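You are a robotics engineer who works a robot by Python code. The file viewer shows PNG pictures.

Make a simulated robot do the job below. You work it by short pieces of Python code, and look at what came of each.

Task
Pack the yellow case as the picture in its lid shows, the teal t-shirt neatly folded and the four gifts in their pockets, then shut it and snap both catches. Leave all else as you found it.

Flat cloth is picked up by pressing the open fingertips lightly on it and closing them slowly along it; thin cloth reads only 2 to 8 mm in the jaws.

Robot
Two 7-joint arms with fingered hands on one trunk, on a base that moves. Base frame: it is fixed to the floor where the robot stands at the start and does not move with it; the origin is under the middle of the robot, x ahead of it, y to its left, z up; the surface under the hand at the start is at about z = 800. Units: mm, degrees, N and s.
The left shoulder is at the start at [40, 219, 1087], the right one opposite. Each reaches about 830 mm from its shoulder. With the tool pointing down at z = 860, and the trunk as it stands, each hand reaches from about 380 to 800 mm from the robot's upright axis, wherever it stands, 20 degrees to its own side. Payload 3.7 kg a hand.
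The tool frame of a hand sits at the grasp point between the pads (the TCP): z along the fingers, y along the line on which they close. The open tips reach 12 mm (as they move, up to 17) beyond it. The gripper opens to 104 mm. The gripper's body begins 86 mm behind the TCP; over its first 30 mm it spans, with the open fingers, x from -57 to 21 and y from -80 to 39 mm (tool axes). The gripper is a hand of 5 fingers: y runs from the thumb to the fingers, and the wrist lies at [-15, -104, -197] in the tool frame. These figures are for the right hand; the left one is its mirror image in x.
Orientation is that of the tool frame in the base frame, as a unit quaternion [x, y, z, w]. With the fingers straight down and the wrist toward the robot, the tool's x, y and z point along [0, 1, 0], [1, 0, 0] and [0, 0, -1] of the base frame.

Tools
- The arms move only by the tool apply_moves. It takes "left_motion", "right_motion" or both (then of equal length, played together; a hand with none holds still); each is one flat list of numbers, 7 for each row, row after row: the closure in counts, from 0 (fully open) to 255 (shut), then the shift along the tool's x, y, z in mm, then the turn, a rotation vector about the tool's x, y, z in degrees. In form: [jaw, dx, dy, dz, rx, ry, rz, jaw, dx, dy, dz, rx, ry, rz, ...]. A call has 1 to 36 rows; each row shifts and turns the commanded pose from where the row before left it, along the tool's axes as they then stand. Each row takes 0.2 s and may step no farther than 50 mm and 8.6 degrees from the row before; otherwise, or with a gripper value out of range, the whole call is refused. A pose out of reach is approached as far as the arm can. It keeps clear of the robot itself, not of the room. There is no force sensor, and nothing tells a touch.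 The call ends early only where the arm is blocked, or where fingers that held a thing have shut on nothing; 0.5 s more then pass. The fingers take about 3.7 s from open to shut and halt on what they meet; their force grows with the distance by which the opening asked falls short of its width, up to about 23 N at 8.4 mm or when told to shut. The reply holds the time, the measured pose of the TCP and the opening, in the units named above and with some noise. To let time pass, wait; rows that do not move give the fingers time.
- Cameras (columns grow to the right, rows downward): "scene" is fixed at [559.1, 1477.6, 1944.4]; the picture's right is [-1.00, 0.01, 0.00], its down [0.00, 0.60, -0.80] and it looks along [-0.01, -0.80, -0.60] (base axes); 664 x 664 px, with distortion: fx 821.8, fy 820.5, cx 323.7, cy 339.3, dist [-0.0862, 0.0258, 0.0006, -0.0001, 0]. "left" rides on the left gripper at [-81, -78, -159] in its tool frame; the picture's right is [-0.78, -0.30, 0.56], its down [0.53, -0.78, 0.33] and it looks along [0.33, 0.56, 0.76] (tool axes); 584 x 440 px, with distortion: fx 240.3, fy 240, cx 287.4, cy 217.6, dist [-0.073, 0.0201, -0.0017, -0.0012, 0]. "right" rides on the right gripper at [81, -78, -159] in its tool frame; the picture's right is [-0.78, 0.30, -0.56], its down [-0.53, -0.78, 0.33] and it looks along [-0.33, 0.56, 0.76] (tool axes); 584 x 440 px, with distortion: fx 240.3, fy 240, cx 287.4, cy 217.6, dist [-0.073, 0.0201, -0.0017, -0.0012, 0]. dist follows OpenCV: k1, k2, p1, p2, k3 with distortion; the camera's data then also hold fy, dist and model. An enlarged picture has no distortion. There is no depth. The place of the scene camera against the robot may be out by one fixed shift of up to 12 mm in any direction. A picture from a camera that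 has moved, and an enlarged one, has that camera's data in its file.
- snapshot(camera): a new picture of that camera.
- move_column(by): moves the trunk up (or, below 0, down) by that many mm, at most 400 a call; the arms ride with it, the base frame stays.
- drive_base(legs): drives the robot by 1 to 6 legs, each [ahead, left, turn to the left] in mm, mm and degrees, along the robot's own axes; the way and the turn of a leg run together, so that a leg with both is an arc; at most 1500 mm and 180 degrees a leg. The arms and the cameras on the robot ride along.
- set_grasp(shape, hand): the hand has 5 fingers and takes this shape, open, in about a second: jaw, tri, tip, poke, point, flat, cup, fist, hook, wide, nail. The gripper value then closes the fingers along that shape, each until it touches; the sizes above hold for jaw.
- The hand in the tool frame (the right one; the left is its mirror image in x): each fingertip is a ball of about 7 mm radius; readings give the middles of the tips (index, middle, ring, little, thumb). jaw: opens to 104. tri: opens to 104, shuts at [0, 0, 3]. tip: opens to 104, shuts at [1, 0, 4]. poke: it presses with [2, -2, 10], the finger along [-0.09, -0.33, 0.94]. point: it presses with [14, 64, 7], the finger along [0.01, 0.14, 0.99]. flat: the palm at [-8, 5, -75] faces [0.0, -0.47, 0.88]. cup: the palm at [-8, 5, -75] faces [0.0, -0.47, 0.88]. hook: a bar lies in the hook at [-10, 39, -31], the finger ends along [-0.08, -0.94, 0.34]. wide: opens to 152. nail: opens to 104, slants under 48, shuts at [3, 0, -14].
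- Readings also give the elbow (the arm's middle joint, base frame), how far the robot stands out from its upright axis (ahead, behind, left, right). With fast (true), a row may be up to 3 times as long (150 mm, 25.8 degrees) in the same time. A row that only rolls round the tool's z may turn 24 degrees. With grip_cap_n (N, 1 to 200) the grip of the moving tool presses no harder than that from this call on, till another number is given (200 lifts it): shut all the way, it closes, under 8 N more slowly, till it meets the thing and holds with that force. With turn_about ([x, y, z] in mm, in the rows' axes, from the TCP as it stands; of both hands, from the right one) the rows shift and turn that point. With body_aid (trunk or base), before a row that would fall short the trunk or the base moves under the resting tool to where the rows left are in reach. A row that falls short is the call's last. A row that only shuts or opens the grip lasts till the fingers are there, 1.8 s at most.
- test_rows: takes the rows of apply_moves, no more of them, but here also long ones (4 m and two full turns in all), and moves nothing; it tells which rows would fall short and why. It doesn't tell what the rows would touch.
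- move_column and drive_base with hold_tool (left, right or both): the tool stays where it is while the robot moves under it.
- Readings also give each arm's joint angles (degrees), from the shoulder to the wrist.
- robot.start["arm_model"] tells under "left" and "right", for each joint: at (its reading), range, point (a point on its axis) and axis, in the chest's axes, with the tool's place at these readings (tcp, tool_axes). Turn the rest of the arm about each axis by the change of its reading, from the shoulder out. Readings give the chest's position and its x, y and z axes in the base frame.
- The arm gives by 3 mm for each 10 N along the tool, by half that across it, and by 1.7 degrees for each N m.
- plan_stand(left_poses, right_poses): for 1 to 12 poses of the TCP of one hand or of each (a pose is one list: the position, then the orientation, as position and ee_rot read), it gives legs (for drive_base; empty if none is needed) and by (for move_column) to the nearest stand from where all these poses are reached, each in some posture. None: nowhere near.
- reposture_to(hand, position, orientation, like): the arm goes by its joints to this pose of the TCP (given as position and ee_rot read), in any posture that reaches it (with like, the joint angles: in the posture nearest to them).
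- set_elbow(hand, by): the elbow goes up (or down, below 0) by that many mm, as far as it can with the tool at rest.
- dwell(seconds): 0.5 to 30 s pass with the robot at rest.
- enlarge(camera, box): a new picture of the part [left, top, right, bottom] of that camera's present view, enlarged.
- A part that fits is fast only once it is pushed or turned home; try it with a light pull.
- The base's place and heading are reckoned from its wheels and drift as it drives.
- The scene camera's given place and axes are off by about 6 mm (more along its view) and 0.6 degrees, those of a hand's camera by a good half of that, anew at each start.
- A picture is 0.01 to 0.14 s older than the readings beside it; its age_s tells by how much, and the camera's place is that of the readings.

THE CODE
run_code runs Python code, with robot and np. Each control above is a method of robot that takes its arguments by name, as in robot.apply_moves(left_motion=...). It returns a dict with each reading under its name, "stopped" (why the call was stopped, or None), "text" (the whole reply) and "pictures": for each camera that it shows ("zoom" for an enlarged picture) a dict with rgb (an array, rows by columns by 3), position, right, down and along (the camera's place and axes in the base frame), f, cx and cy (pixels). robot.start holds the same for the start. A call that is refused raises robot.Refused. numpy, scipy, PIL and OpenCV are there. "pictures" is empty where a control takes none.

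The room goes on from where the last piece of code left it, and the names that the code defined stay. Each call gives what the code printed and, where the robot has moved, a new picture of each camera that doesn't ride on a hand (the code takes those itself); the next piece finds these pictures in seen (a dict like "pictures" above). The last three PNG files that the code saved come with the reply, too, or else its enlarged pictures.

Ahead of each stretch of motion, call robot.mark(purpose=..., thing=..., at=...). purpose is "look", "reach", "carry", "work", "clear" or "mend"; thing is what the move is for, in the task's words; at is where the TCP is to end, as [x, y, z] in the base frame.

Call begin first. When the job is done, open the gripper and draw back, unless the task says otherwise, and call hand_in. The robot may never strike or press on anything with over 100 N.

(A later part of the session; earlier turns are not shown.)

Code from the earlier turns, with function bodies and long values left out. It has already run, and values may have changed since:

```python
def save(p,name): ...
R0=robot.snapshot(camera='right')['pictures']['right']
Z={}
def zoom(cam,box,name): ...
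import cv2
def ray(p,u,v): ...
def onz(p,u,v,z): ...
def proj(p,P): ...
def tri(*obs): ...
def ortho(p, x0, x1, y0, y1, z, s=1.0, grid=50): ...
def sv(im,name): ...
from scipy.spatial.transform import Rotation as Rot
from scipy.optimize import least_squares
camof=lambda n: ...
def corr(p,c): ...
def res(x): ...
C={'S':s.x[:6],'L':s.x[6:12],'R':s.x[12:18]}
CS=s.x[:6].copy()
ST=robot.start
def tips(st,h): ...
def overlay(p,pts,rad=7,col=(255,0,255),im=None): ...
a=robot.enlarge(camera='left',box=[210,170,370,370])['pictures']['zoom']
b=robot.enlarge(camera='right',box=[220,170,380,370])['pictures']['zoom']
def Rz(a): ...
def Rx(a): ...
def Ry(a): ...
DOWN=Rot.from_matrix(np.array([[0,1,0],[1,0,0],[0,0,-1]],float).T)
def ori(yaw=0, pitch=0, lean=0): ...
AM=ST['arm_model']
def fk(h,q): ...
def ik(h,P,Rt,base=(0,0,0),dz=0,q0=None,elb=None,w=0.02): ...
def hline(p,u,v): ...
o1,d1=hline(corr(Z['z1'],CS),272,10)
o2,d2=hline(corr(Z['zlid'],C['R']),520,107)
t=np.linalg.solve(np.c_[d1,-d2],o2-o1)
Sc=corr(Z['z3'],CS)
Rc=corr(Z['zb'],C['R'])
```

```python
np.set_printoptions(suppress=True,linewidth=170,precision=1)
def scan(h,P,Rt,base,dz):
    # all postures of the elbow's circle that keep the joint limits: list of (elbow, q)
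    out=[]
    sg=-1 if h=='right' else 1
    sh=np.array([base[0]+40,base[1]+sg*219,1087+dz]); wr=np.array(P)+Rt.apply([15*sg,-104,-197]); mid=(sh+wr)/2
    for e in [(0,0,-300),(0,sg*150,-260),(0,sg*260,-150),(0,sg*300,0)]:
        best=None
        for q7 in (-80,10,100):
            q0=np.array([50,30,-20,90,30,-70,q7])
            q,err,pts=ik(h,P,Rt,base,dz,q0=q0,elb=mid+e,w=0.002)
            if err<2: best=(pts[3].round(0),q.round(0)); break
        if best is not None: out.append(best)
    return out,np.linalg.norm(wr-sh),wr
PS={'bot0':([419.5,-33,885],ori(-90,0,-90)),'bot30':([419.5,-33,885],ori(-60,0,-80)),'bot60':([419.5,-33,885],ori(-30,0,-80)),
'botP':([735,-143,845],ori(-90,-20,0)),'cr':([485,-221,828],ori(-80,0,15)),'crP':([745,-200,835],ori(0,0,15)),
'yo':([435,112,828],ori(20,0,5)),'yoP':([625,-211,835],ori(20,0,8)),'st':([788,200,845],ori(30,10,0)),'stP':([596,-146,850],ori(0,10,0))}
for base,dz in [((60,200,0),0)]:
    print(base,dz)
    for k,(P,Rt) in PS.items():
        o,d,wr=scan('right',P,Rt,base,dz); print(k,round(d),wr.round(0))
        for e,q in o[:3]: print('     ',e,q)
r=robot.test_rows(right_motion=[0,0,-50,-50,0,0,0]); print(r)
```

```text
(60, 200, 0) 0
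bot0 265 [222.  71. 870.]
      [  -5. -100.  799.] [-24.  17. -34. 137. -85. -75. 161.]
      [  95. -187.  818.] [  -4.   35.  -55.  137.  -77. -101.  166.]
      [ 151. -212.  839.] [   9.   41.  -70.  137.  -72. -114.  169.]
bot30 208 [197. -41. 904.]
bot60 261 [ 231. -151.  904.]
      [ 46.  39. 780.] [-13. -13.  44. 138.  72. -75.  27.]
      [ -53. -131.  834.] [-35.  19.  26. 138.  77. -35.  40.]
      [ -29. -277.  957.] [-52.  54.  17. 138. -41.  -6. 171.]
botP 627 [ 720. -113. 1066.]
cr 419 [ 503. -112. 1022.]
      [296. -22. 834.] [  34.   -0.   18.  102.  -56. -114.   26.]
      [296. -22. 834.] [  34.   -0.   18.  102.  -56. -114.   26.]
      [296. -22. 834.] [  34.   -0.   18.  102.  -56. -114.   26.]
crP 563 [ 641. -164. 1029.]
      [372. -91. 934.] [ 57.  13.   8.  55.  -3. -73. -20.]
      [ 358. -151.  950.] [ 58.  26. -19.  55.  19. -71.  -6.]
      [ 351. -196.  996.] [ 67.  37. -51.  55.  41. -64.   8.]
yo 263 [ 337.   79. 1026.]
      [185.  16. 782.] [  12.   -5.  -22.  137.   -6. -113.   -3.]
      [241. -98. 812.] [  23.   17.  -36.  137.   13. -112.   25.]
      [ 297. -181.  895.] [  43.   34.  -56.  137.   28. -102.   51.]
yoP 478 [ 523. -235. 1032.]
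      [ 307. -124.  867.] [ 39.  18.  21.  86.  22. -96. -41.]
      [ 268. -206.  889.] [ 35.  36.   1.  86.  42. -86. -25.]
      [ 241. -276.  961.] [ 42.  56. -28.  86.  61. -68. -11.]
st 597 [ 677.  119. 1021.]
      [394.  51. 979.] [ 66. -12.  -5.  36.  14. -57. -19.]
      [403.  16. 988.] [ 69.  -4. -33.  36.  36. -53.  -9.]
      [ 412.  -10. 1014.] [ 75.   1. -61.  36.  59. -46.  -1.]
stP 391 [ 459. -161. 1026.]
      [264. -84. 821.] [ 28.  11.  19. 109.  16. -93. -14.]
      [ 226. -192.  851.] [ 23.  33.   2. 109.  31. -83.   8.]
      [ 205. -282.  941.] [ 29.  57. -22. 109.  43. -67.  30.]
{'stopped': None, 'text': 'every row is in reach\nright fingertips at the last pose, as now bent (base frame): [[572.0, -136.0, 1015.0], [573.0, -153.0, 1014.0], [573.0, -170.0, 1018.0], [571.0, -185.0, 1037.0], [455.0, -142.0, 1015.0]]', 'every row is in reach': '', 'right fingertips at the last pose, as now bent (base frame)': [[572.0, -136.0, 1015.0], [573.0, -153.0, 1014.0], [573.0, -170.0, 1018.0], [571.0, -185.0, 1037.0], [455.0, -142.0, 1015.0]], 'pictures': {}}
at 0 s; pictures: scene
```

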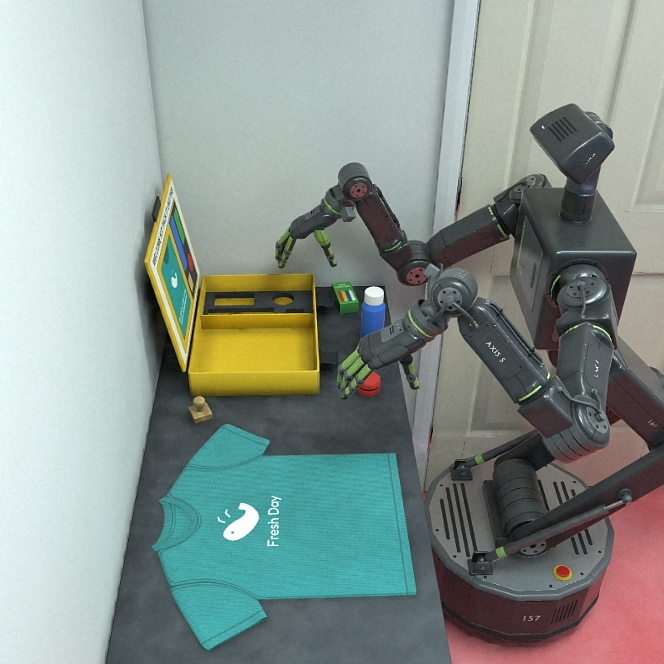

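```python
from scipy.interpolate import PchipInterpolator
from scipy.spatial.transform import Slerp, RotationSpline
CMD={}; JAW={'left':0,'right':0}; LOG=[]
def meas(h,st=None):
    st=ST if st is None else st
    return np.array(st[h+'_position'],float),Rot.from_quat(st[h+'_ee_rot'])
def sync(hs=('left','right')):
    for h in hs: CMD[h]=meas(h)
sync()
def show(st=None,hs=('left','right')):
    st=ST if st is None else st
    print('t',st['time'],'stopped',st['stopped'],'base',st['robot x, y, heading'],'chest',st['chest position'])
    for h in hs:
        p,Rm=meas(h,st)
        print(h,p,'off cmd',(p-CMD[h][0]).round(1),round(np.degrees((Rm*CMD[h][1].inv()).magnitude()),1),'w',st[h+'_width'],'elbow',st[h+'_elbow'],'q',st[h+'_joint angles'])
def upd(r,resync=False):
    global ST
    ST=r; LOG.append({k:v for k,v in r.items() if k!='pictures'})
    if resync: sync()
    return r
def curve(h,wps,N=400):
    # wps: list of (pos,rot,jaw) after the present commanded pose
    P=[CMD[h][0]]+[np.array(w[0],float) for w in wps]; Rs=[CMD[h][1]]+[w[1] for w in wps]; J=[JAW[h]]+[w[2] for w in wps]
    return np.array(P),Rs,np.array(J,float)
def plan(way,v=32,w=7,ease=(1.5,2.0),n=None):
    # way: {hand:[(pos,rot,jaw),...]} with equal counts; returns {hand:[(pos,rot,jaw) per row]}
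    D={h:curve(h,wp) for h,wp in way.items()}; m=len(next(iter(way.values())))
    vv=np.broadcast_to(v,(m,))
    seg=np.array([max(max(np.linalg.norm(P[i+1]-P[i])/vv[i],np.degrees((Rs[i+1]*Rs[i].inv()).magnitude())/w,0.3) for P,Rs,J in D.values()) for i in range(m)])
    s=np.r_[0,np.cumsum(seg)]
    def ev(h,ss):
        P,Rs,J=D[h]
        pp=PchipInterpolator(s,P)(ss) if m>1 else P[0]+np.outer(ss/s[-1],P[1]-P[0])
        return pp,Slerp(s,Rot.concatenate(Rs))(np.clip(ss,0,s[-1])),np.interp(ss,s,J)
    nn=n or max(1,int(np.ceil(s[-1]+(ease[0]+ease[1])/2)))
    while True:
        tt=np.arange(nn)+0.5
        sp=np.minimum(1,np.minimum(tt/max(ease[0],1e-6),(nn-tt)/max(ease[1],1e-6)))
        ss=np.cumsum(sp)/sp.sum()*s[-1]; ss[-1]=s[-1]; ok=True; out={}
        for h in way:
            pp,rr,jj=ev(h,ss); out[h]=[(pp[i],rr[i],jj[i]) for i in range(nn)]
            a=np.array(torows(h,out[h])).reshape(-1,7)
            if np.linalg.norm(a[:,1:4],axis=1).max()>49 or np.linalg.norm(a[:,4:],axis=1).max()>8.5: ok=False
        if ok: return out
        nn+=1
def torows(h,poses,start=None):
    p0,R0=CMD[h] if start is None else start; rows=[]
    for p,Rm,j in poses:
        rows+=[int(round(j))]+[float(x) for x in R0.inv().apply(p-p0)]+[float(x) for x in np.degrees((R0.inv()*Rm).as_rotvec())]
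        p0,R0=p,Rm
    return rows
def test(pl):
    r=robot.test_rows(**{h+'_motion':torows(h,ps[:36]) for h,ps in pl.items()}); print(len(next(iter(pl.values()))),'rows:',r['text']); return r
def run(pl,quiet=False,**kw):
    n=len(next(iter(pl.values())))
    for i in range(0,n,36):
        r=robot.apply_moves(**{h+'_motion':torows(h,ps[i:i+36]) for h,ps in pl.items()},**kw)
        for h,ps in pl.items():
            p,Rm,j=ps[i:i+36][-1]; CMD[h]=(np.array(p),Rm); JAW[h]=int(round(j))
        upd(r)
        if r['stopped']:
            print('STOPPED',r['text']); sync(list(pl)); return r
    if not quiet: show(hs=list(pl))
    return r
def grip(js,rows=1,**kw):
    return run({h:[(CMD[h][0],CMD[h][1],JAW[h]+(j-JAW[h])*(i+1)/rows) for i in range(rows)] for h,j in js.items()},**kw)
def jw(wd): return float(np.clip(255*(1-wd/104),0,255))
robot.mark(purpose='reach',thing='blue bottle',at=[419,-33,885])
upd(robot.move_column(by=70,hold_tool='right'),True); show()
upd(robot.drive_base(legs=[[0,260,0]],hold_tool='right'),True); show(); print(ST['text'])
```

```text
t 1.7 stopped None base [-3.4, -0.0, -0.1] chest [2.3, 1.9, 1156.3]
left [ 444.7  398.4 1124.6] off cmd [0. 0. 0.] 0.0 w 103.8 elbow [140.2, 520.0, 1134.0] q [67.3, 73.1, -28.4, 108.0, 77.0, -96.9, 25.3]
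right [ 565.  -141.4  966.3] off cmd [0. 0. 0.] 0.0 w 103.8 elbow [274.9, -224.1, 943.9] q [44.3, 1.7, -12.8, 100.3, 3.3, -106.7, 13.5]
t 7.5 stopped None base [-0.4, 256.0, -0.0] chest [2.0, 255.4, 1156.4]
left [ 444.1  653.2 1125.8] off cmd [0. 0. 0.] 0.0 w 103.8 elbow [139.8, 774.9, 1133.8] q [67.5, 73.0, -28.4, 107.9, 77.0, -97.0, 25.2]
right [ 566.4 -146.   967.1] off cmd [0. 0. 0.] 0.0 w 103.8 elbow [252.0, -104.2, 964.9] q [43.9, 25.5, 10.5, 89.1, 24.0, -100.2, -10.0]
time: 7.5
left_position: [444.1, 653.2, 1125.8]
left_ee_rot: [0.708, 0.706, 0.001, 0.001]
left_width: 103.8
left_shape: jaw
left_fingertips: [[-6.6, 57.9, 3.3], [10.8, 59.2, 4.0], [28.1, 60.1, -0.1], [42.7, 56.3, -19.0], [-0.3, -58.9, 2.5]]
left_joint angles: [67.5, 73.0, -28.4, 107.9, 77.0, -97.0, 25.2]
left_elbow: [139.8, 774.9, 1133.8]
right_position: [566.4, -146.0, 967.1]
right_ee_rot: [0.706, 0.708, 0.001, 0.001]
right_width: 103.8
right_shape: jaw
right_fingertips: [[5.8, 59.0, 3.1], [-10.8, 59.6, 3.8], [-28.3, 59.2, 0.7], [-42.6, 56.5, -18.9], [-0.6, -58.5, 2.1]]
right_joint angles: [43.9, 25.5, 10.5, 89.1, 24.0, -100.2, -10.0]
right_elbow: [252.0, -104.2, 964.9]
trunk travel left (down, up): [-394.0, 78.0]
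robot x, y, heading: [-0.4, 256.0, -0.0]
stands out: [640.0, 350.0, 590.0, 470.0]
chest position: [2.0, 255.4, 1156.4]
chest axes: [[1.0, 0.002, -0.0018], [-0.002, 1.0, -0.0004], [0.0018, 0.0004, 1.0]]
at 7 s; pictures: scene
```

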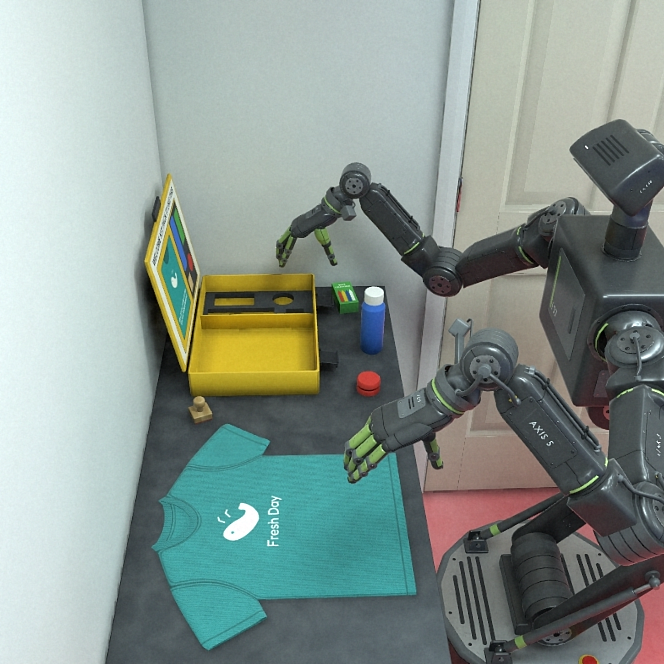

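```python
def snap(c,name=None):
    p=robot.snapshot(camera=c)['pictures'][c]
    if name: Z[name]=p; save(p,name+'.png')
    return p
p=zoom('scene',[310,275,430,405],'zg')
L1=snap('left','zl_1'); R1=snap('right','zr_1')
print({k:v for k,v in R1.items() if k in('position','along')},R0['position'])
```

```text
{'position': array([ 486.6,  -64.4, 1126.2]), 'along': array([ 0.6, -0.3, -0.8])} [ 485.7  -59.8 1126.1]
at 7 s; pictures: zg.png, zl_1.png, zr_1.png
```

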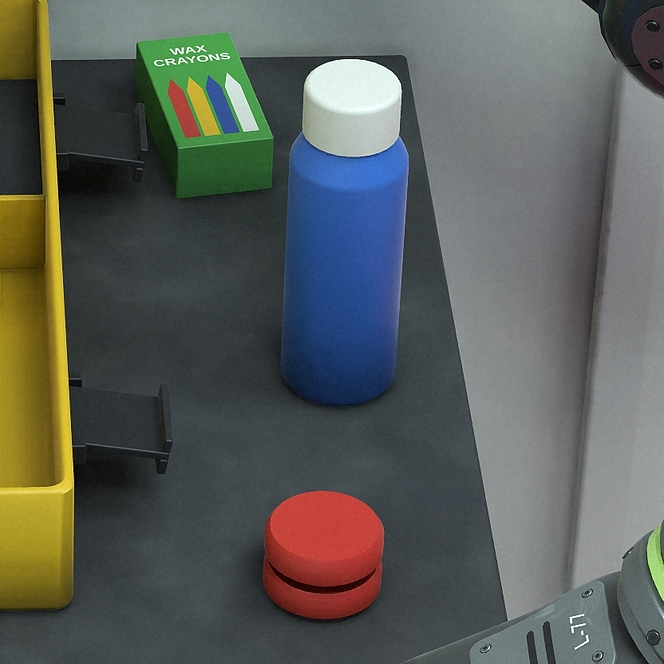

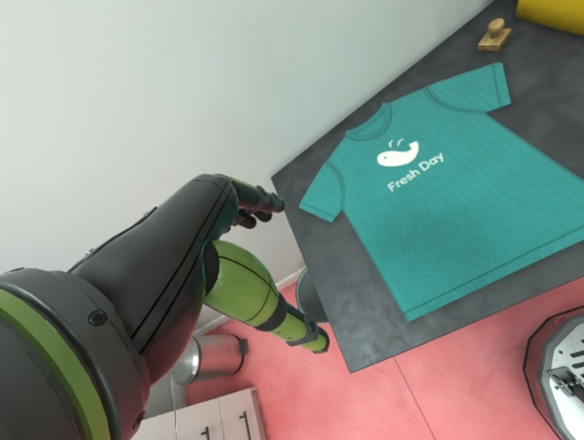

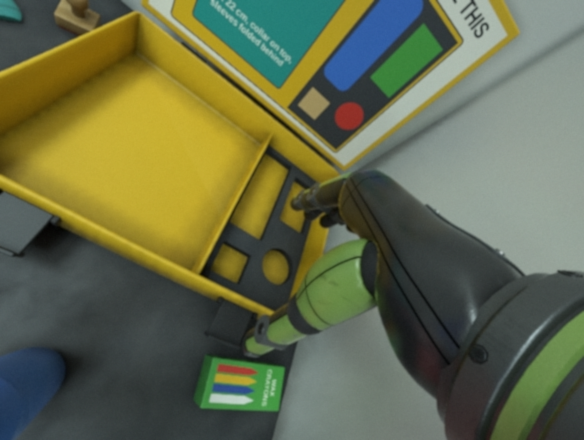

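```python
print('cabinet foot',onz(L1,258,388,0),'bin',onz(L1,245,350,0),'round thing',onz(L1,310,320,0),onz(L1,310,320,300))
print('table corners',onz(L1,271,177,804),onz(L1,350,373,804),'base rim',onz(L1,523,385,0),onz(L1,530,385,250))
print('hemL',tri((Z['zl2'],188,414),(L1,408,322)),'slv',tri((Z['zl'],175,239),(L1,503,62)),'slvlow',tri((Z['zl'],174,323),(L1,511,103)))
a=ortho(R0,430,850,-300,140,826,2,0); b=ortho(R1,430,850,-300,140,826,2,0)
for nm,(r0,r1,c0,c1) in {'pockets':(330,600,460,760),'cray':(660,830,590,860)}.items():
    ga=cv2.cvtColor(a[r0:r1,c0:c1],cv2.COLOR_RGB2GRAY).astype(np.float32); gb=cv2.cvtColor(b[r0:r1,c0:c1],cv2.COLOR_RGB2GRAY).astype(np.float32)
    W=np.eye(2,3,dtype=np.float32); cc,W=cv2.findTransformECC(ga,gb,W,cv2.MOTION_TRANSLATION); print(nm,'shift x,y',-W[1,2]/2,-W[0,2]/2,cc)
Sg=corr(Z['zg'],CS)
def circ(c,r,z,n=40): 
    t=np.linspace(0,2*np.pi,n); return np.c_[c[0]+r*np.cos(t),c[1]+r*np.sin(t),np.full(n,z)]
def poly(p,P,im,col=(255,255,0)):
    cv2.polylines(im,[(proj(p,P)*16).astype(np.int32)],False,col,1,cv2.LINE_AA,4); return im
im=np.array(Sg['rgb']).copy()
for P in [circ((419,-33),25.5,805),circ((419,-33),25.5,925),circ((419,-33),21,957),circ((435,113),24.5,805),circ((435,113),24.5,835)]: poly(Sg,P,im)
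sv(im,'a.png')
for u,v in [(137,42),(230,33),(272,139),(177,145)]: print(onz(Sg,u,v,835))
for u,v in [(271,187),(177,196)]: print(onz(Sg,u,v,805),onz(Sg,u,v,808))
for u,v in [(407,56),(505,620),(60,60)]: print('table',onz(Sg,u,v,805))
```

```text
cabinet foot [ 401.5 1701.4    0. ] bin [ 630.4 1742.8    0. ] round thing [ 628.4 1227.3    0. ] [ 567.  1074.3  300. ]
table corners [880.1 784.5 804. ] [348.5 775.7 804. ] base rim [ 96.3 503.1   0. ] [144.9 501.6 250. ]
hemL (array([389.9, 639.6, 806.8]), [1.4, 1.4]) slv (array([728.5, 222.2, 811.6]), [1.5, 1.5]) slvlow (array([641. , 275.2, 807.3]), [0.0, 0.0])
pockets shift x,y 2.2025628 0.33002657 0.9856558902653203
cray shift x,y 2.3928773 -1.1728301 0.9562387797202831
[ 504.8 -264.2  835. ]
[ 458.6 -271.8  835. ]
[ 442.8 -177.7  835. ]
[ 488.2 -173.2  835. ]
[ 442.3 -181.1  805. ] [ 442.6 -176.7  808. ]
[ 487.7 -174.1  805. ] [ 487.9 -169.7  808. ]
table [ 367.8 -296.4  805. ]
table [361.  140.5 805. ]
table [ 542.4 -295.   805. ]
at 7 s; pictures: a.png
```

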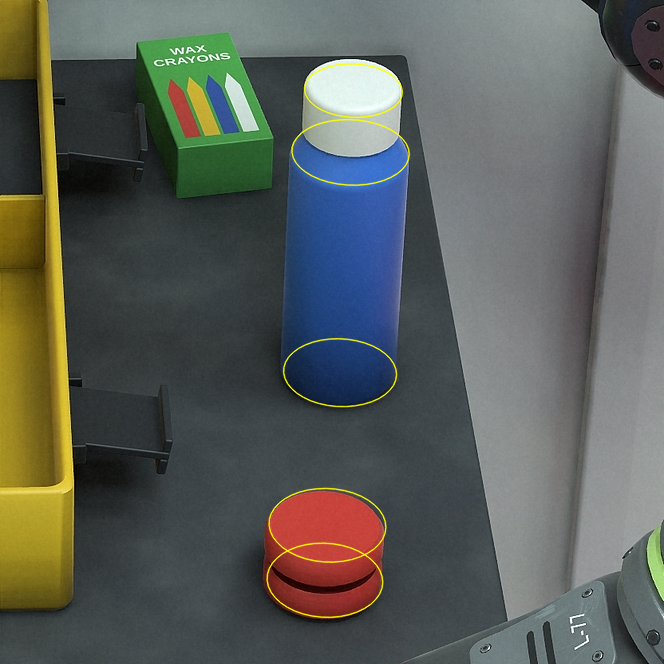

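```python
def sim(pl,every=2):
    b=ST['robot x, y, heading']; dz=ST['chest position'][2]-1086.6
    for h,ps in pl.items():
        q=np.array(ST[h+'_joint angles'])
        for i,(p,Rm,j) in enumerate(ps):
            q,err,pts=ik(h,p,Rm,(b[0]-3,b[1]-2,b[2]),dz,q0=q,w=0.05)
            if i%every==0 or i==len(ps)-1 or err>3: print(h[0],i,p.round(0),'wr',pts[5].round(0),'el',pts[3].round(0),'q',q.round(0),'err',round(err,1))
RB=ori(-45,0,-90); zb=RB.apply([0,0,1]); BOT=np.array([419,-33,884.])
pl=plan({'right':[([480,-135,965],ori(-28,0,-25),0),([392,-112,915],ori(-43,0,-70),0),(BOT-zb*62,RB,15)]})
sim(pl); test(pl)
```

```text
r 0 [ 561. -146.  967.] wr [ 454. -163. 1163.] el [ 250. -102.  961.] q [  43.   25.   11.   90.   24. -101.   -8.] err 0.0
r 2 [ 528. -142.  967.] wr [ 410. -170. 1155.] el [231. -90. 936.] q [  37.   22.   20.  100.   23. -104.    1.] err 0.0
r 4 [ 497. -138.  966.] wr [ 366. -172. 1144.] el [215. -71. 914.] q [  32.   18.   28.  109.   22. -108.   10.] err 0.0
r 6 [ 468. -133.  963.] wr [ 319. -178. 1124.] el [198. -44. 893.] q [  28.   12.   37.  117.   25. -109.   16.] err 0.0
r 8 [ 439. -128.  952.] wr [ 267. -189. 1082.] el [175.  -6. 872.] q [  23.    5.   49.  123.   33. -106.   16.] err 0.0
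r 10 [ 412. -122.  934.] wr [ 221. -190. 1028.] el [152.  40. 859.] q [  19.   -4.   61.  125.   43. -101.   15.] err 0.0
r 12 [ 392. -112.  916.] wr [ 187. -181.  970.] el [135.  86. 858.] q [ 16. -12.  71. 124.  53. -96.  13.] err 0.0
r 14 [380. -91. 895.] wr [ 167. -160.  904.] el [123. 128. 864.] q [ 15. -20.  79. 119.  66. -92.   7.] err 0.0
r 16 [375. -77. 884.] wr [ 162. -142.  869.] el [ 73. 137. 857.] q [  5. -22.  71. 116.  77. -81.   6.] err 0.0
17 rows: every row is in reach
right fingertips at the last pose, as now bent (base frame): [[417.0, -116.0, 891.0], [419.0, -116.0, 874.0], [416.0, -119.0, 857.0], [401.0, -131.0, 842.0], [334.0, -34.0, 885.0]]
at 7 s; pictures: scene
```

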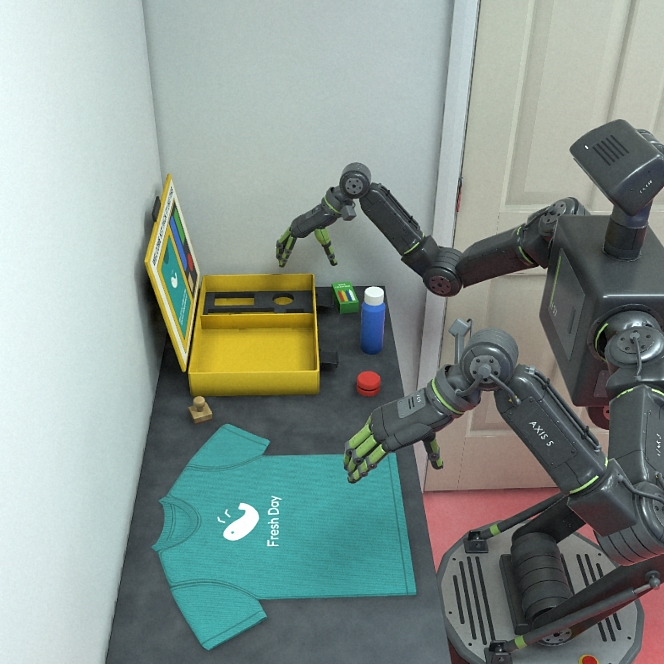

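```python
run(pl)
p=snap('right','zr_2')
p=zoom('scene',[320,260,480,420],'zs2')
sv(overlay(corr(p,CS),tips(ST,'right')),'zs2.png')
```

```text
t 11.8 stopped None base [-0.5, 255.9, -0.0] chest [0.4, 256.3, 1156.0]
right [374.  -77.2 885.2] off cmd [-1.2 -0.4  1.2] 0.3 w 95.7 elbow [-35.0, 75.2, 850.1] q [-16.2, -9.8, 48.1, 115.7, 90.8, -55.9, 9.2]
at 12 s; pictures: scene, zr_2.png, zs2.png
```

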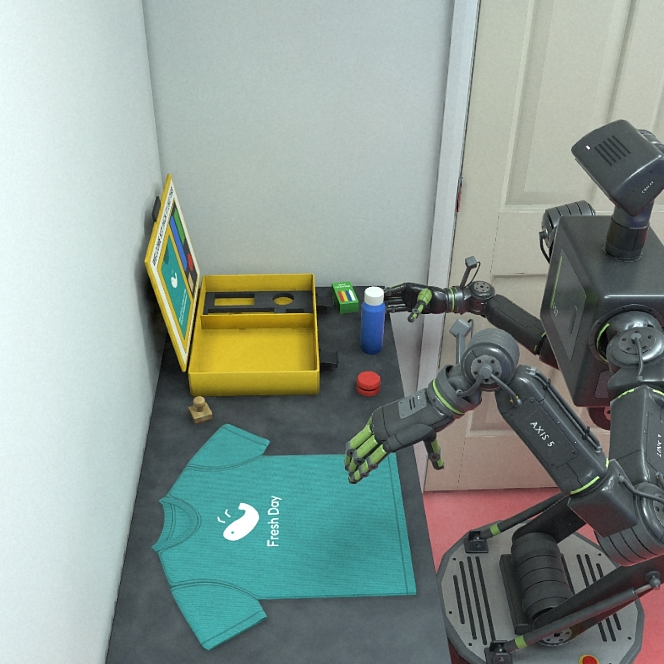

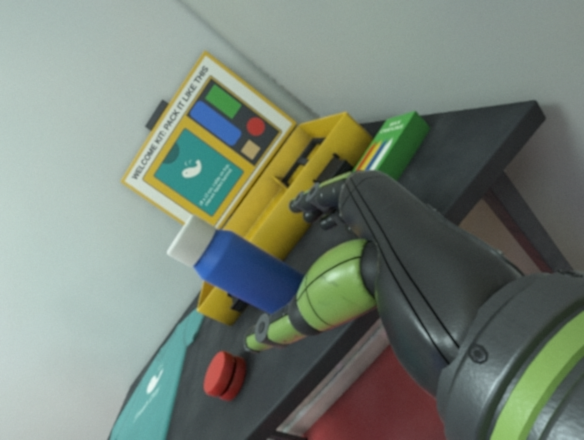

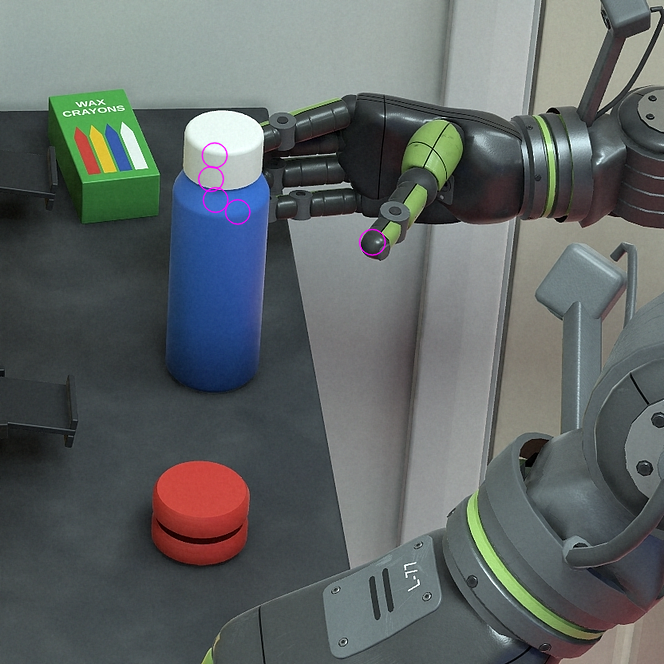

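```python
p=zoom('right',[140,180,380,400],'zr_2z')
im=np.array(p['rgb']).copy()
for P in [circ((419,-33),25.7,805),circ((419,-33),25.7,925),circ((419,-33),21,959),circ((435,113),24.5,805),circ((435,113),24.5,835)]: poly(p,P,im)
overlay(p,tips(ST,'right'),im=im)
sv(cv2.resize(im,None,fx=1.6,fy=1.6,interpolation=cv2.INTER_CUBIC),'a.png')
p=zoom('right',[100,40,400,260],'zr_2y')
```

```text
at 12 s; pictures: zr_2z.png, a.png, zr_2y.png
```

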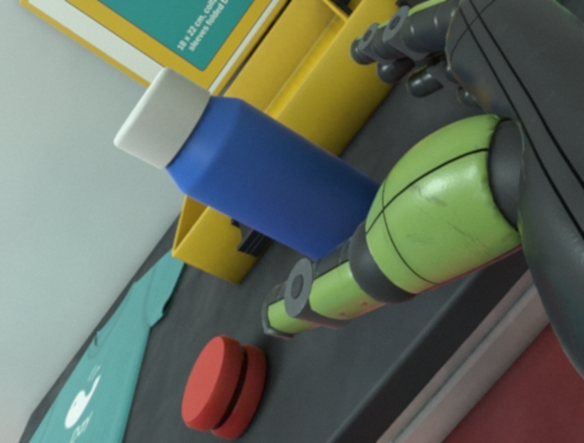

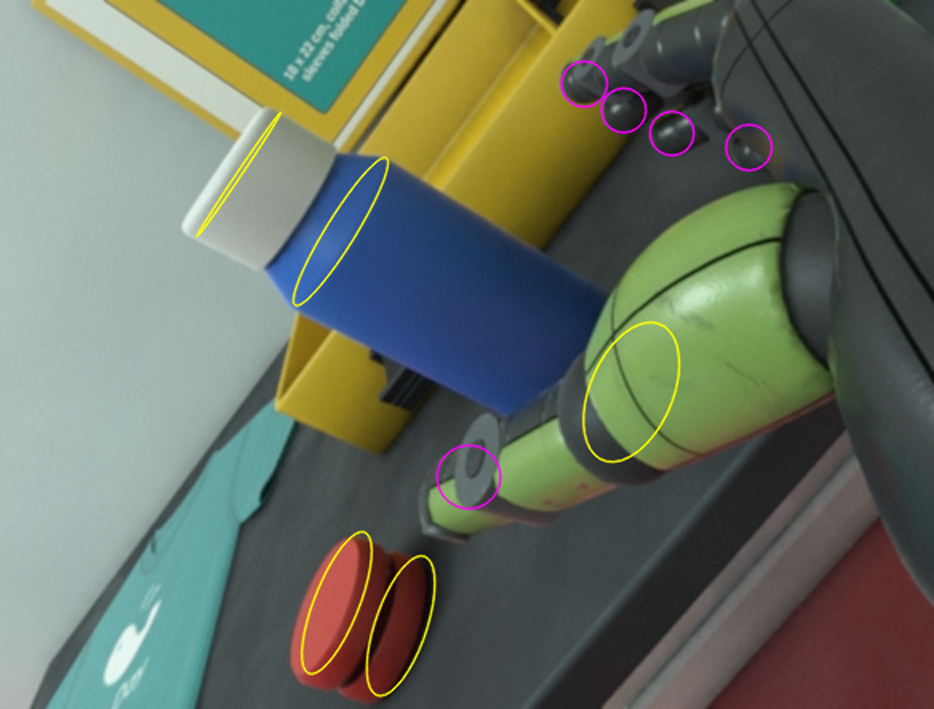

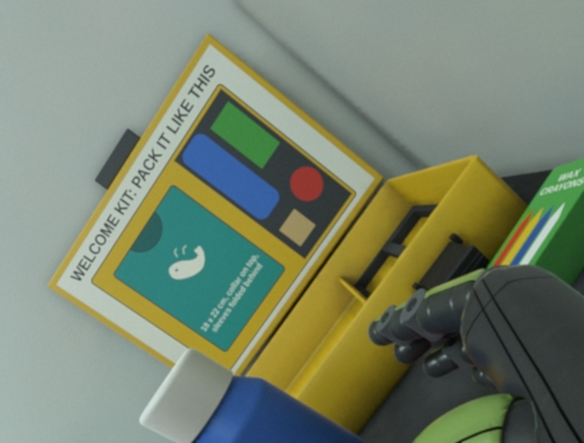

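```python
run(plan({'right':[(BOT+np.array([0,0,1.])-zb*1,RB,70)]},v=16))
grip({'right':255},grip_cap_n=12)
print(ST['right_fingertips'])
p=zoom('scene',[320,260,480,420],'zs2')
p=zoom('right',[140,140,420,400],'zr_3z')
```

```text
t 13.5 stopped None base [-0.4, 255.9, -0.0] chest [0.4, 256.2, 1156.5]
right [417.9 -33.5 886.3] off cmd [-0.4  0.2  1.3] 0.3 w 72.5 elbow [-57.1, 33.9, 854.2] q [-21.0, -1.4, 28.9, 116.2, 89.3, -34.9, 12.0]
t 15.4 stopped None base [-0.4, 255.9, -0.0] chest [0.5, 256.2, 1156.5]
right [417.8 -33.6 886.4] off cmd [-0.5  0.1  1.4] 0.3 w 44.7 elbow [-57.1, 33.9, 854.2] q [-20.9, -1.4, 29.0, 116.2, 89.3, -35.0, 12.0]
[[5.7, 27.8, 3.4], [-10.3, 28.1, 4.1], [-26.9, 28.1, 0.0], [-42.8, 24.5, -12.5], [0.3, -32.3, 3.4]]
at 15 s; pictures: scene, zs2.png, zr_3z.png
```

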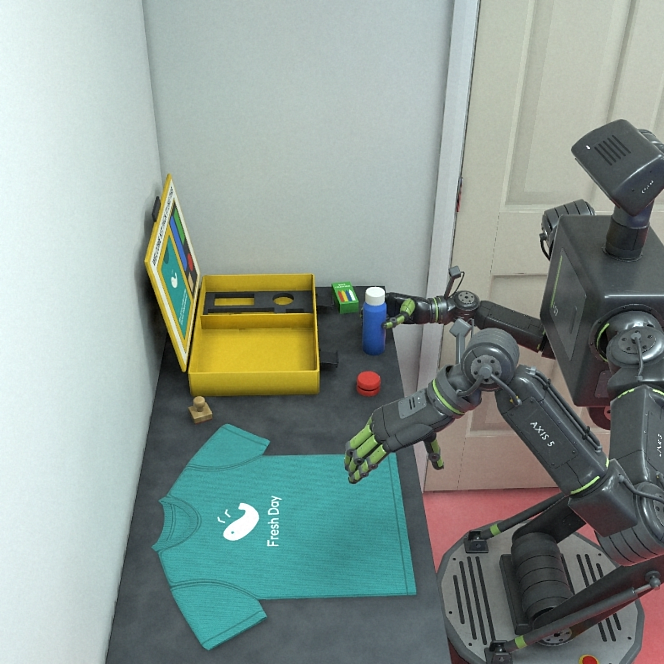

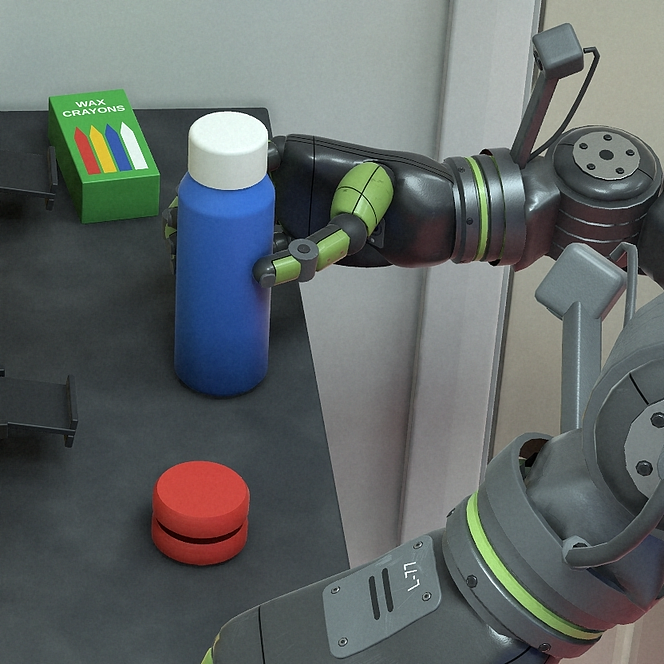

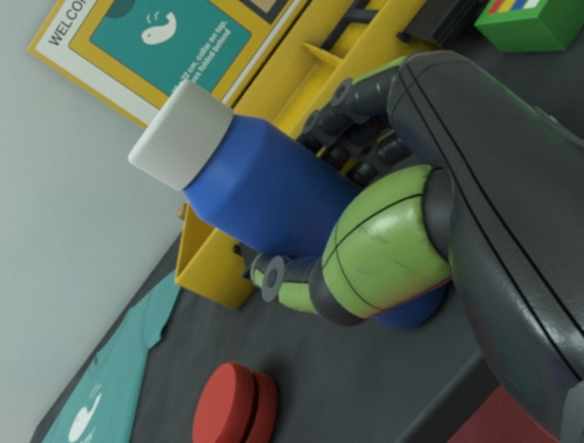

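```python
def T2B(h,pt,st=None):
    p,Rm=meas(h,st); return p+Rm.apply(pt)
def B2T(h,P,st=None):
    p,Rm=meas(h,st); return Rm.inv().apply(np.array(P)-p)
def linedist(p,u,v,A,d):
    o,r=ray(p,u,v); n=np.cross(r,d); n/=np.linalg.norm(n); return (o-A)@n
pr=Z['zr_3z']; ps=corr(Z['zs2'],CS)
obs=[(pr,268,122,1),(pr,295,141,1),(pr,355,183,1),(pr,203,222,1),(pr,245,245,1),(pr,385,322,1),
     (ps,177,220,1),(ps,175,300,1),(ps,174,365,1),(ps,275,210,1),(ps,269,365,1),(ps,271,310,1)]
def f(x):
    A=np.array([x[0],x[1],886.]); d=np.array([x[2],x[3],1]); d/=np.linalg.norm(d)
    return np.r_[[abs(linedist(p,u,v,A,d))-x[4] for p,u,v,_ in obs],x[2]*20,x[3]*20]
s=least_squares(f,[416,-31,0,0,25.5]); print(s.x.round(3).tolist(),s.fun.round(1))
print('axis in tool',B2T('right',[s.x[0],s.x[1],886]))
print('cap top',tri((pr,158,121),(ps,228,134)))
```

```text
[416.063, -29.262, 0.013, -0.012, 26.494] [ 0.3  0.2 -0.   0.3  0.2  0.  -0.2 -0.  -0.2 -0.3 -0.1 -0.2  0.3 -0.2]
axis in tool [-0.4 -4.3  1.8]
cap top (array([417.8, -29.4, 962. ]), [1.4, 1.4])
at 15 s; pictures: none, as the robot has not moved
```

```python
robot.mark(purpose='carry',thing='blue bottle',at=[729,-143,848])
p0=CMD['right'][0]
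RBP=ori(-88.7,-22,0)
pl=plan({'right':[(p0+[2,0,35],RB,255),([470,-70,975],ori(-75,-8,-55),255),([560,-125,965],RBP,255)]})
sim(pl,3); r=test(pl)
if r['text'].startswith('every'):
    run(pl)
    upd(robot.drive_base(legs=[[110,0,0]]),True); show()
    p=snap('right','zr_4')
```

```text
r 0 [419. -34. 897.] wr [205. -99. 882.] el [-56.  30. 854.] q [-21.  -1.  29. 118.  86. -35.  16.] err 0.0
r 3 [430. -40. 948.] wr [211. -73. 977.] el [ -2.  79. 845.] q [-11. -10.  33. 135.  42. -54.  50.] err 0.0
r 6 [455. -59. 971.] wr [ 249.  -44. 1058.] el [ 95.  92. 849.] q [  7. -12.  28. 141.   5. -79.  62.] err 0.0
r 9 [482. -78. 975.] wr [ 314.  -38. 1117.] el [185.  68. 876.] q [  24.   -7.   21.  132.  -17. -100.   62.] err 0.0
r 12 [513. -97. 974.] wr [ 401.  -64. 1165.] el [266.  55. 934.] q [  42.   -5.   24.  112.  -30. -114.   52.] err 0.1
r 15 [ 547. -118.  968.] wr [ 507.  -93. 1187.] el [ 322.   53. 1012.] q [  60.   -5.   32.   83.  -48. -114.   44.] err 0.0
r 17 [ 560. -125.  965.] wr [ 544. -102. 1187.] el [ 334.   37. 1037.] q [  65.   -2.   33.   70.  -50. -114.   46.] err 0.0
18 rows: every row is in reach
right fingertips at the last pose, as now bent (base frame): [[566.0, -150.0, 952.0], [549.0, -150.0, 952.0], [533.0, -152.0, 955.0], [517.0, -154.0, 968.0], [559.0, -93.0, 976.0]]
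t 19.9 stopped None base [-0.5, 255.9, -0.0] chest [2.3, 255.4, 1156.4]
right [ 559.9 -125.3  965.9] off cmd [-0.1 -0.3  0.9] 0.2 w 43.8 elbow [274.0, -168.9, 1088.9] q [70.5, 42.9, -46.9, 70.8, 49.2, -115.0, 100.0]
t 21.8 stopped None base [109.0, 258.8, 0.0] chest [110.3, 255.5, 1156.1]
left [ 551.8  653.6 1125.7] off cmd [0. 0. 0.] 0.0 w 103.8 elbow [247.1, 775.0, 1134.0] q [67.4, 73.1, -28.3, 108.0, 77.1, -97.0, 25.3]
right [ 667.4 -125.   965.9] off cmd [0. 0. 0.] 0.0 w 43.2 elbow [380.7, -168.7, 1088.9] q [70.4, 43.0, -46.9, 71.0, 49.2, -115.0, 100.0]
at 22 s; pictures: scene, zr_4.png
```

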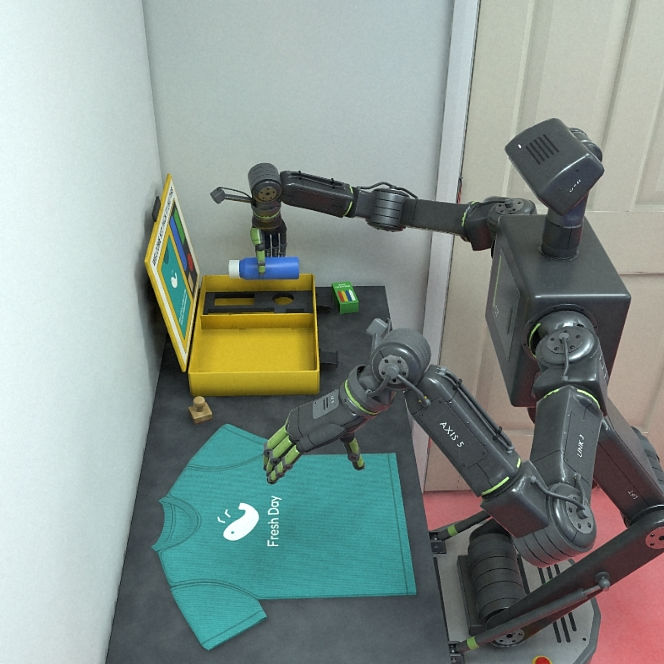

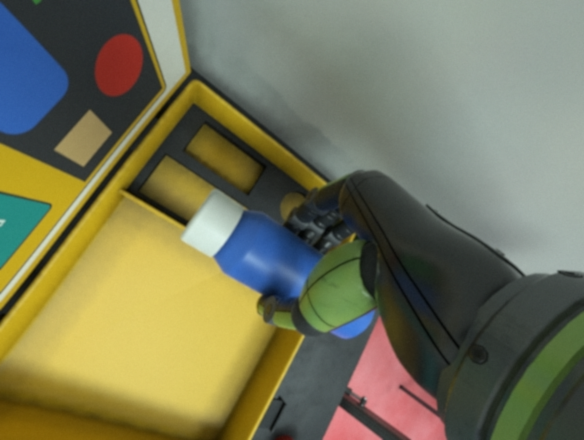

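```python
print(ST['right_fingertips'])
pr=zoom('right',[100,60,400,360],'zr_4z')
ps=zoom('scene',[195,215,325,345],'zs4')
def rect(x0,x1,y0,y1,z): return np.array([[x0,y0,z],[x1,y0,z],[x1,y1,z],[x0,y1,z],[x0,y0,z]],float)
sv(ortho(pr,660,860,-270,-70,824.5,4,10),'a.png')
```

```text
[[5.0, 28.5, 4.1], [-10.3, 28.1, 4.1], [-27.2, 28.3, -0.1], [-43.0, 23.4, -12.5], [-0.3, -33.0, 3.7]]
at 22 s; pictures: zr_4z.png, zs4.png, a.png
```

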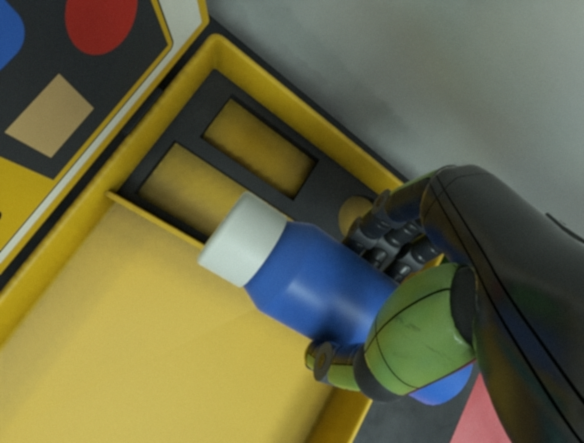

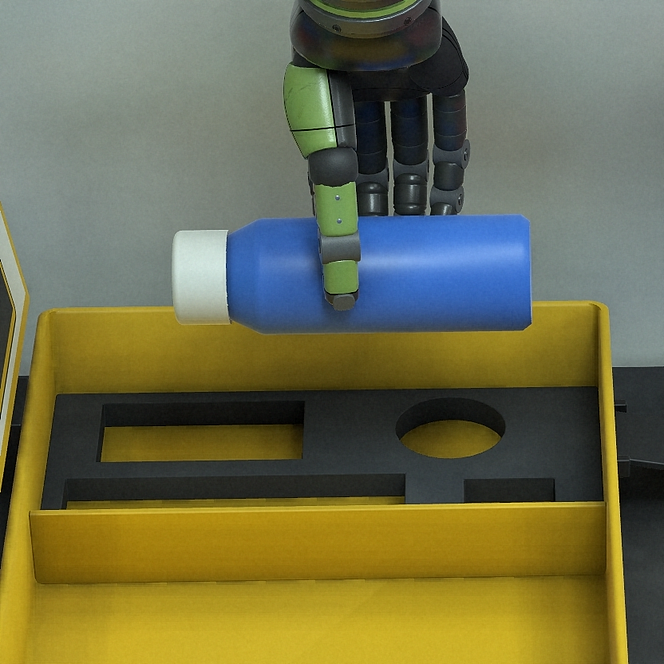

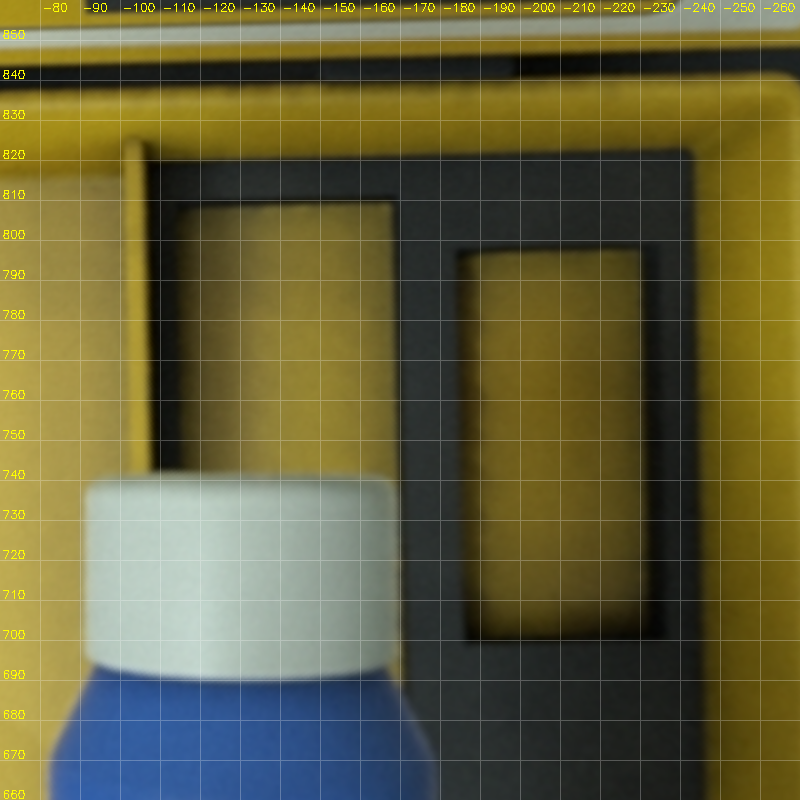

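```python
pr=Z['zr_4z']; ps=corr(Z['zs4'],CS)
obs=[(pr,315,227),(pr,350,249),(pr,385,275),(pr,262,311),(pr,300,335),(pr,420,402),
     (ps,280,218),(ps,500,214),(ps,280,333),(ps,500,330)]
def f(x):
    A=np.array([667,x[0],x[1]]); d=np.array([1,x[2],x[3]]); d/=np.linalg.norm(d)
    return np.r_[[abs(linedist(p,u,v,A,d))-x[4] for p,u,v in obs],x[2]*5,x[3]*5]
s=least_squares(f,[-122,965,0,0,25.5]); print(s.x.round(3).tolist(),s.fun.round(1))
A=np.array([667,s.x[0],s.x[1]]); d=np.array([1,s.x[2],s.x[3]])
print('axis in tool',B2T('right',A),meas('right')[1].inv().apply(d).round(3).tolist())
def onplane(p,u,v,P,n):
    o,r=ray(p,u,v); return o+r*((np.array(P)-o)@n)/(r@n)
nS=np.array([0,0.85,0.52])
print('ends scene',onplane(ps,173,275,A,nS),onplane(ps,532,271,A,nS))
for nm,(u,v),(u2,v2) in [('boFR',(66,479),(176,141)),('crFR',(104,405),(231,97)),('crFL',(101,462),(202,136)),('crNR',(304,401),(320,160)),('crNL',(303,459),(294,198)),('corner',(58,395),(217,69)),('div',(31,512),(110,194))]:
    print(nm,tri((ps,u,v),(pr,u2,v2)),onz(ps,u,v,824.5),onz(pr,u2,v2,824.5))
print('boNR',onz(ps,405,474,824.5),'stamp',onz(ps,465,479,824.5),onz(ps,554,478,824.5),'yo',onz(ps,396,428,824.5),onz(ps,506,428,824.5),onz(ps,451,397,824.5),onz(ps,451,459,824.5))
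print('depth',onplane(ps,304,423,onz(ps,304,401,824.5),np.array([0,1,0])))
```

```text
[-120.28, 967.364, -0.006, -0.014, 26.019] [-0.4  0.9  0.3 -0.2  0.8  0.1 -0.6 -0.3 -0.4 -0.2 -0.  -0.1]
axis in tool [-0.3 -4.9  0.4] [1.0, 0.034, 0.004]
ends scene [ 743.8 -120.4  967.6] [ 583.9 -120.8  968.2]
boFR (array([ 808.3, -168.8,  825.5]), [0.9, 0.9]) [ 807.6 -170.   824.5] [ 809.5 -169.   824.5]
crFR (array([ 795.9, -230.2,  827. ]), [1.2, 1.2]) [ 795.2 -233.9  824.5] [ 797.5 -231.2  824.5]
crFL (array([ 794.4, -186. ,  823.5]), [2.0, 2.0]) [ 792.2 -184.2  824.5] [ 796.2 -185.8  824.5]
crNR (array([ 698.4, -237.1,  823.7]), [0.5, 0.5]) [ 697.9 -236.1  824.5] [ 699.  -236.6  824.5]
crNL (array([ 697.6, -190. ,  820.9]), [1.4, 1.4]) [ 695.9 -185.5  824.5] [ 699.5 -188.8  824.5]
corner (array([ 819.5, -244.2,  824. ]), [0.9, 0.9]) [ 818.4 -243.1  824.5] [ 820.3 -244.1  824.5]
div (array([ 815.4, -104.1,  851.2]), [0.2, 0.2]) [ 821.4 -142.7  824.5] [ 821.9 -103.7  824.5]
boNR [ 646.7 -172.   824.5] stamp [ 618.1 -167.4  824.5] [ 575.8 -167.7  824.5] yo [ 652.2 -211.7  824.5] [ 599.  -211.   824.5] [ 626.2 -238.7  824.5] [ 625.1 -184.5  824.5]
depth [ 698.5 -236.1  811.6]
at 22 s; pictures: none, as the robot has not moved
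```

```python
RBP=Rz(1.2)*Ry(-0.8)*ori(-88.7,-22,0)
print(RBP.apply([1,0.034,0.004]).round(3).tolist())
bt=np.array([-4.5,-5,0.4])
def bpos(c): return np.array(c,float)-RBP.apply(bt)
pl=plan({'right':[(bpos([712,-138,925]),RBP,255),(bpos([728,-142.5,864]),RBP,255)]},v=[28,20]); r=test(pl)
if r['text'].startswith('every'):
    run(pl)
    ps=zoom('scene',[195,245,305,355],'zs5'); pr=zoom('right',[130,100,400,380],'zr_5z')
```

```text
[1.0, 0.014, -0.002]
8 rows: every row is in reach
right fingertips at the last pose, as now bent (base frame): [[739.0, -172.0, 849.0], [723.0, -172.0, 849.0], [706.0, -175.0, 852.0], [691.0, -176.0, 865.0], [731.0, -116.0, 873.0]]
t 23.9 stopped None base [108.9, 258.8, 0.0] chest [109.9, 255.6, 1156.1]
right [ 732.3 -147.4  862.4] off cmd [-0.4 -0.3 -0.2] 0.4 w 43.2 elbow [418.2, -113.0, 1080.9] q [72.0, 31.1, -54.4, 37.7, 45.0, -91.6, 88.4]
at 24 s; pictures: scene, zs5.png, zr_5z.png
```

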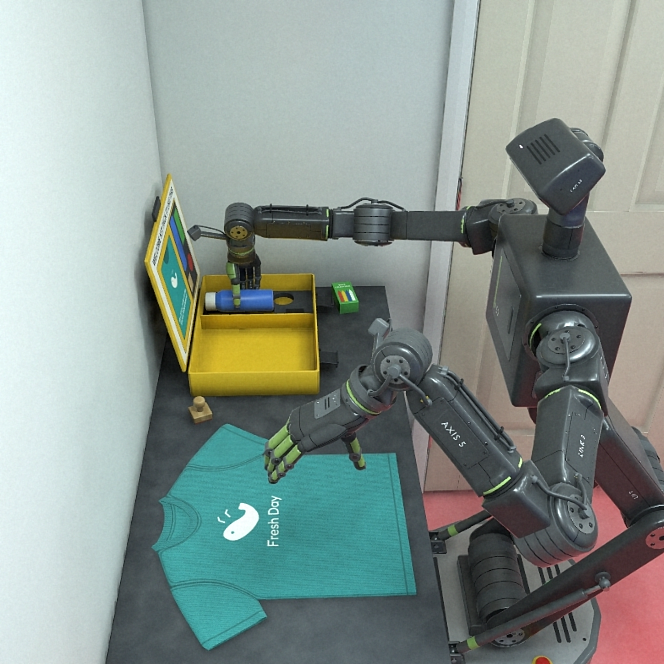

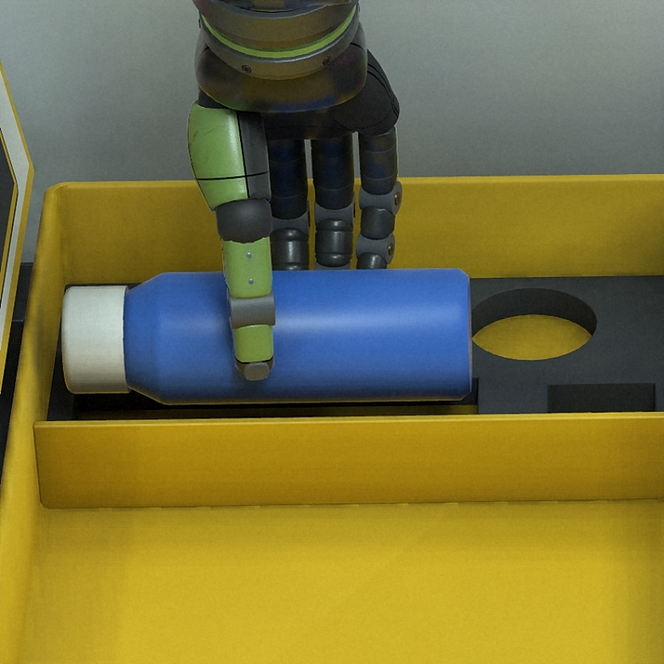

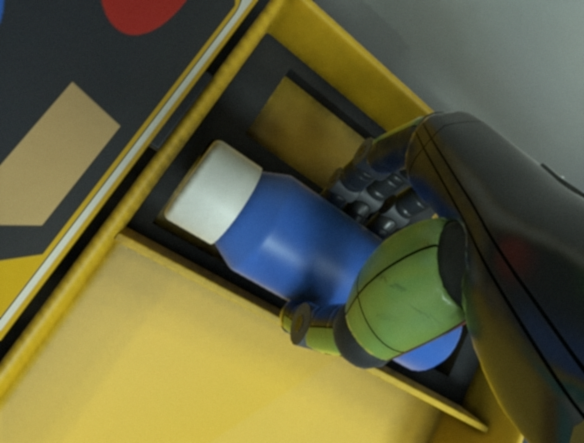

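```python
pr=Z['zr_5z']; ps=corr(Z['zs5'],CS)
obs=[(pr,290,175),(pr,325,197),(pr,370,229),(pr,245,278),(pr,280,299),(pr,405,364),
     (ps,180,272),(ps,440,268),(ps,180,403),(ps,440,401)]
def f(x):
    A=np.array([728,x[0],x[1]]); d=np.array([1,x[2],x[3]]); d/=np.linalg.norm(d)
    return np.r_[[abs(linedist(p,u,v,A,d))-x[4] for p,u,v in obs],x[2]*5,x[3]*5]
s=least_squares(f,[-142,864,0,0,25.5]); print(s.x.round(3).tolist(),s.fun.round(1))
A=np.array([728,s.x[0],s.x[1]])
print('bottom end',onplane(ps,471,335,A,nS),'cap end',onplane(ps,62,340,A+nS*18,nS),'pocket near',onz(ps,478,378,824.5))
sv(ortho(pr,620,860,-250,-70,824.5,3.5,10),'a.png')
```

```text
[-143.096, 865.062, 0.03, 0.016, 26.491] [ 0.   0.9  0.4  0.1  1.   0.  -1.  -0.4 -0.6 -0.3  0.1  0.1]
bottom end [ 647.3 -143.   865. ] cap end [ 805.4 -127.7  874.3] pocket near [ 646.7 -172.5  824.5]
at 24 s; pictures: a.png
```

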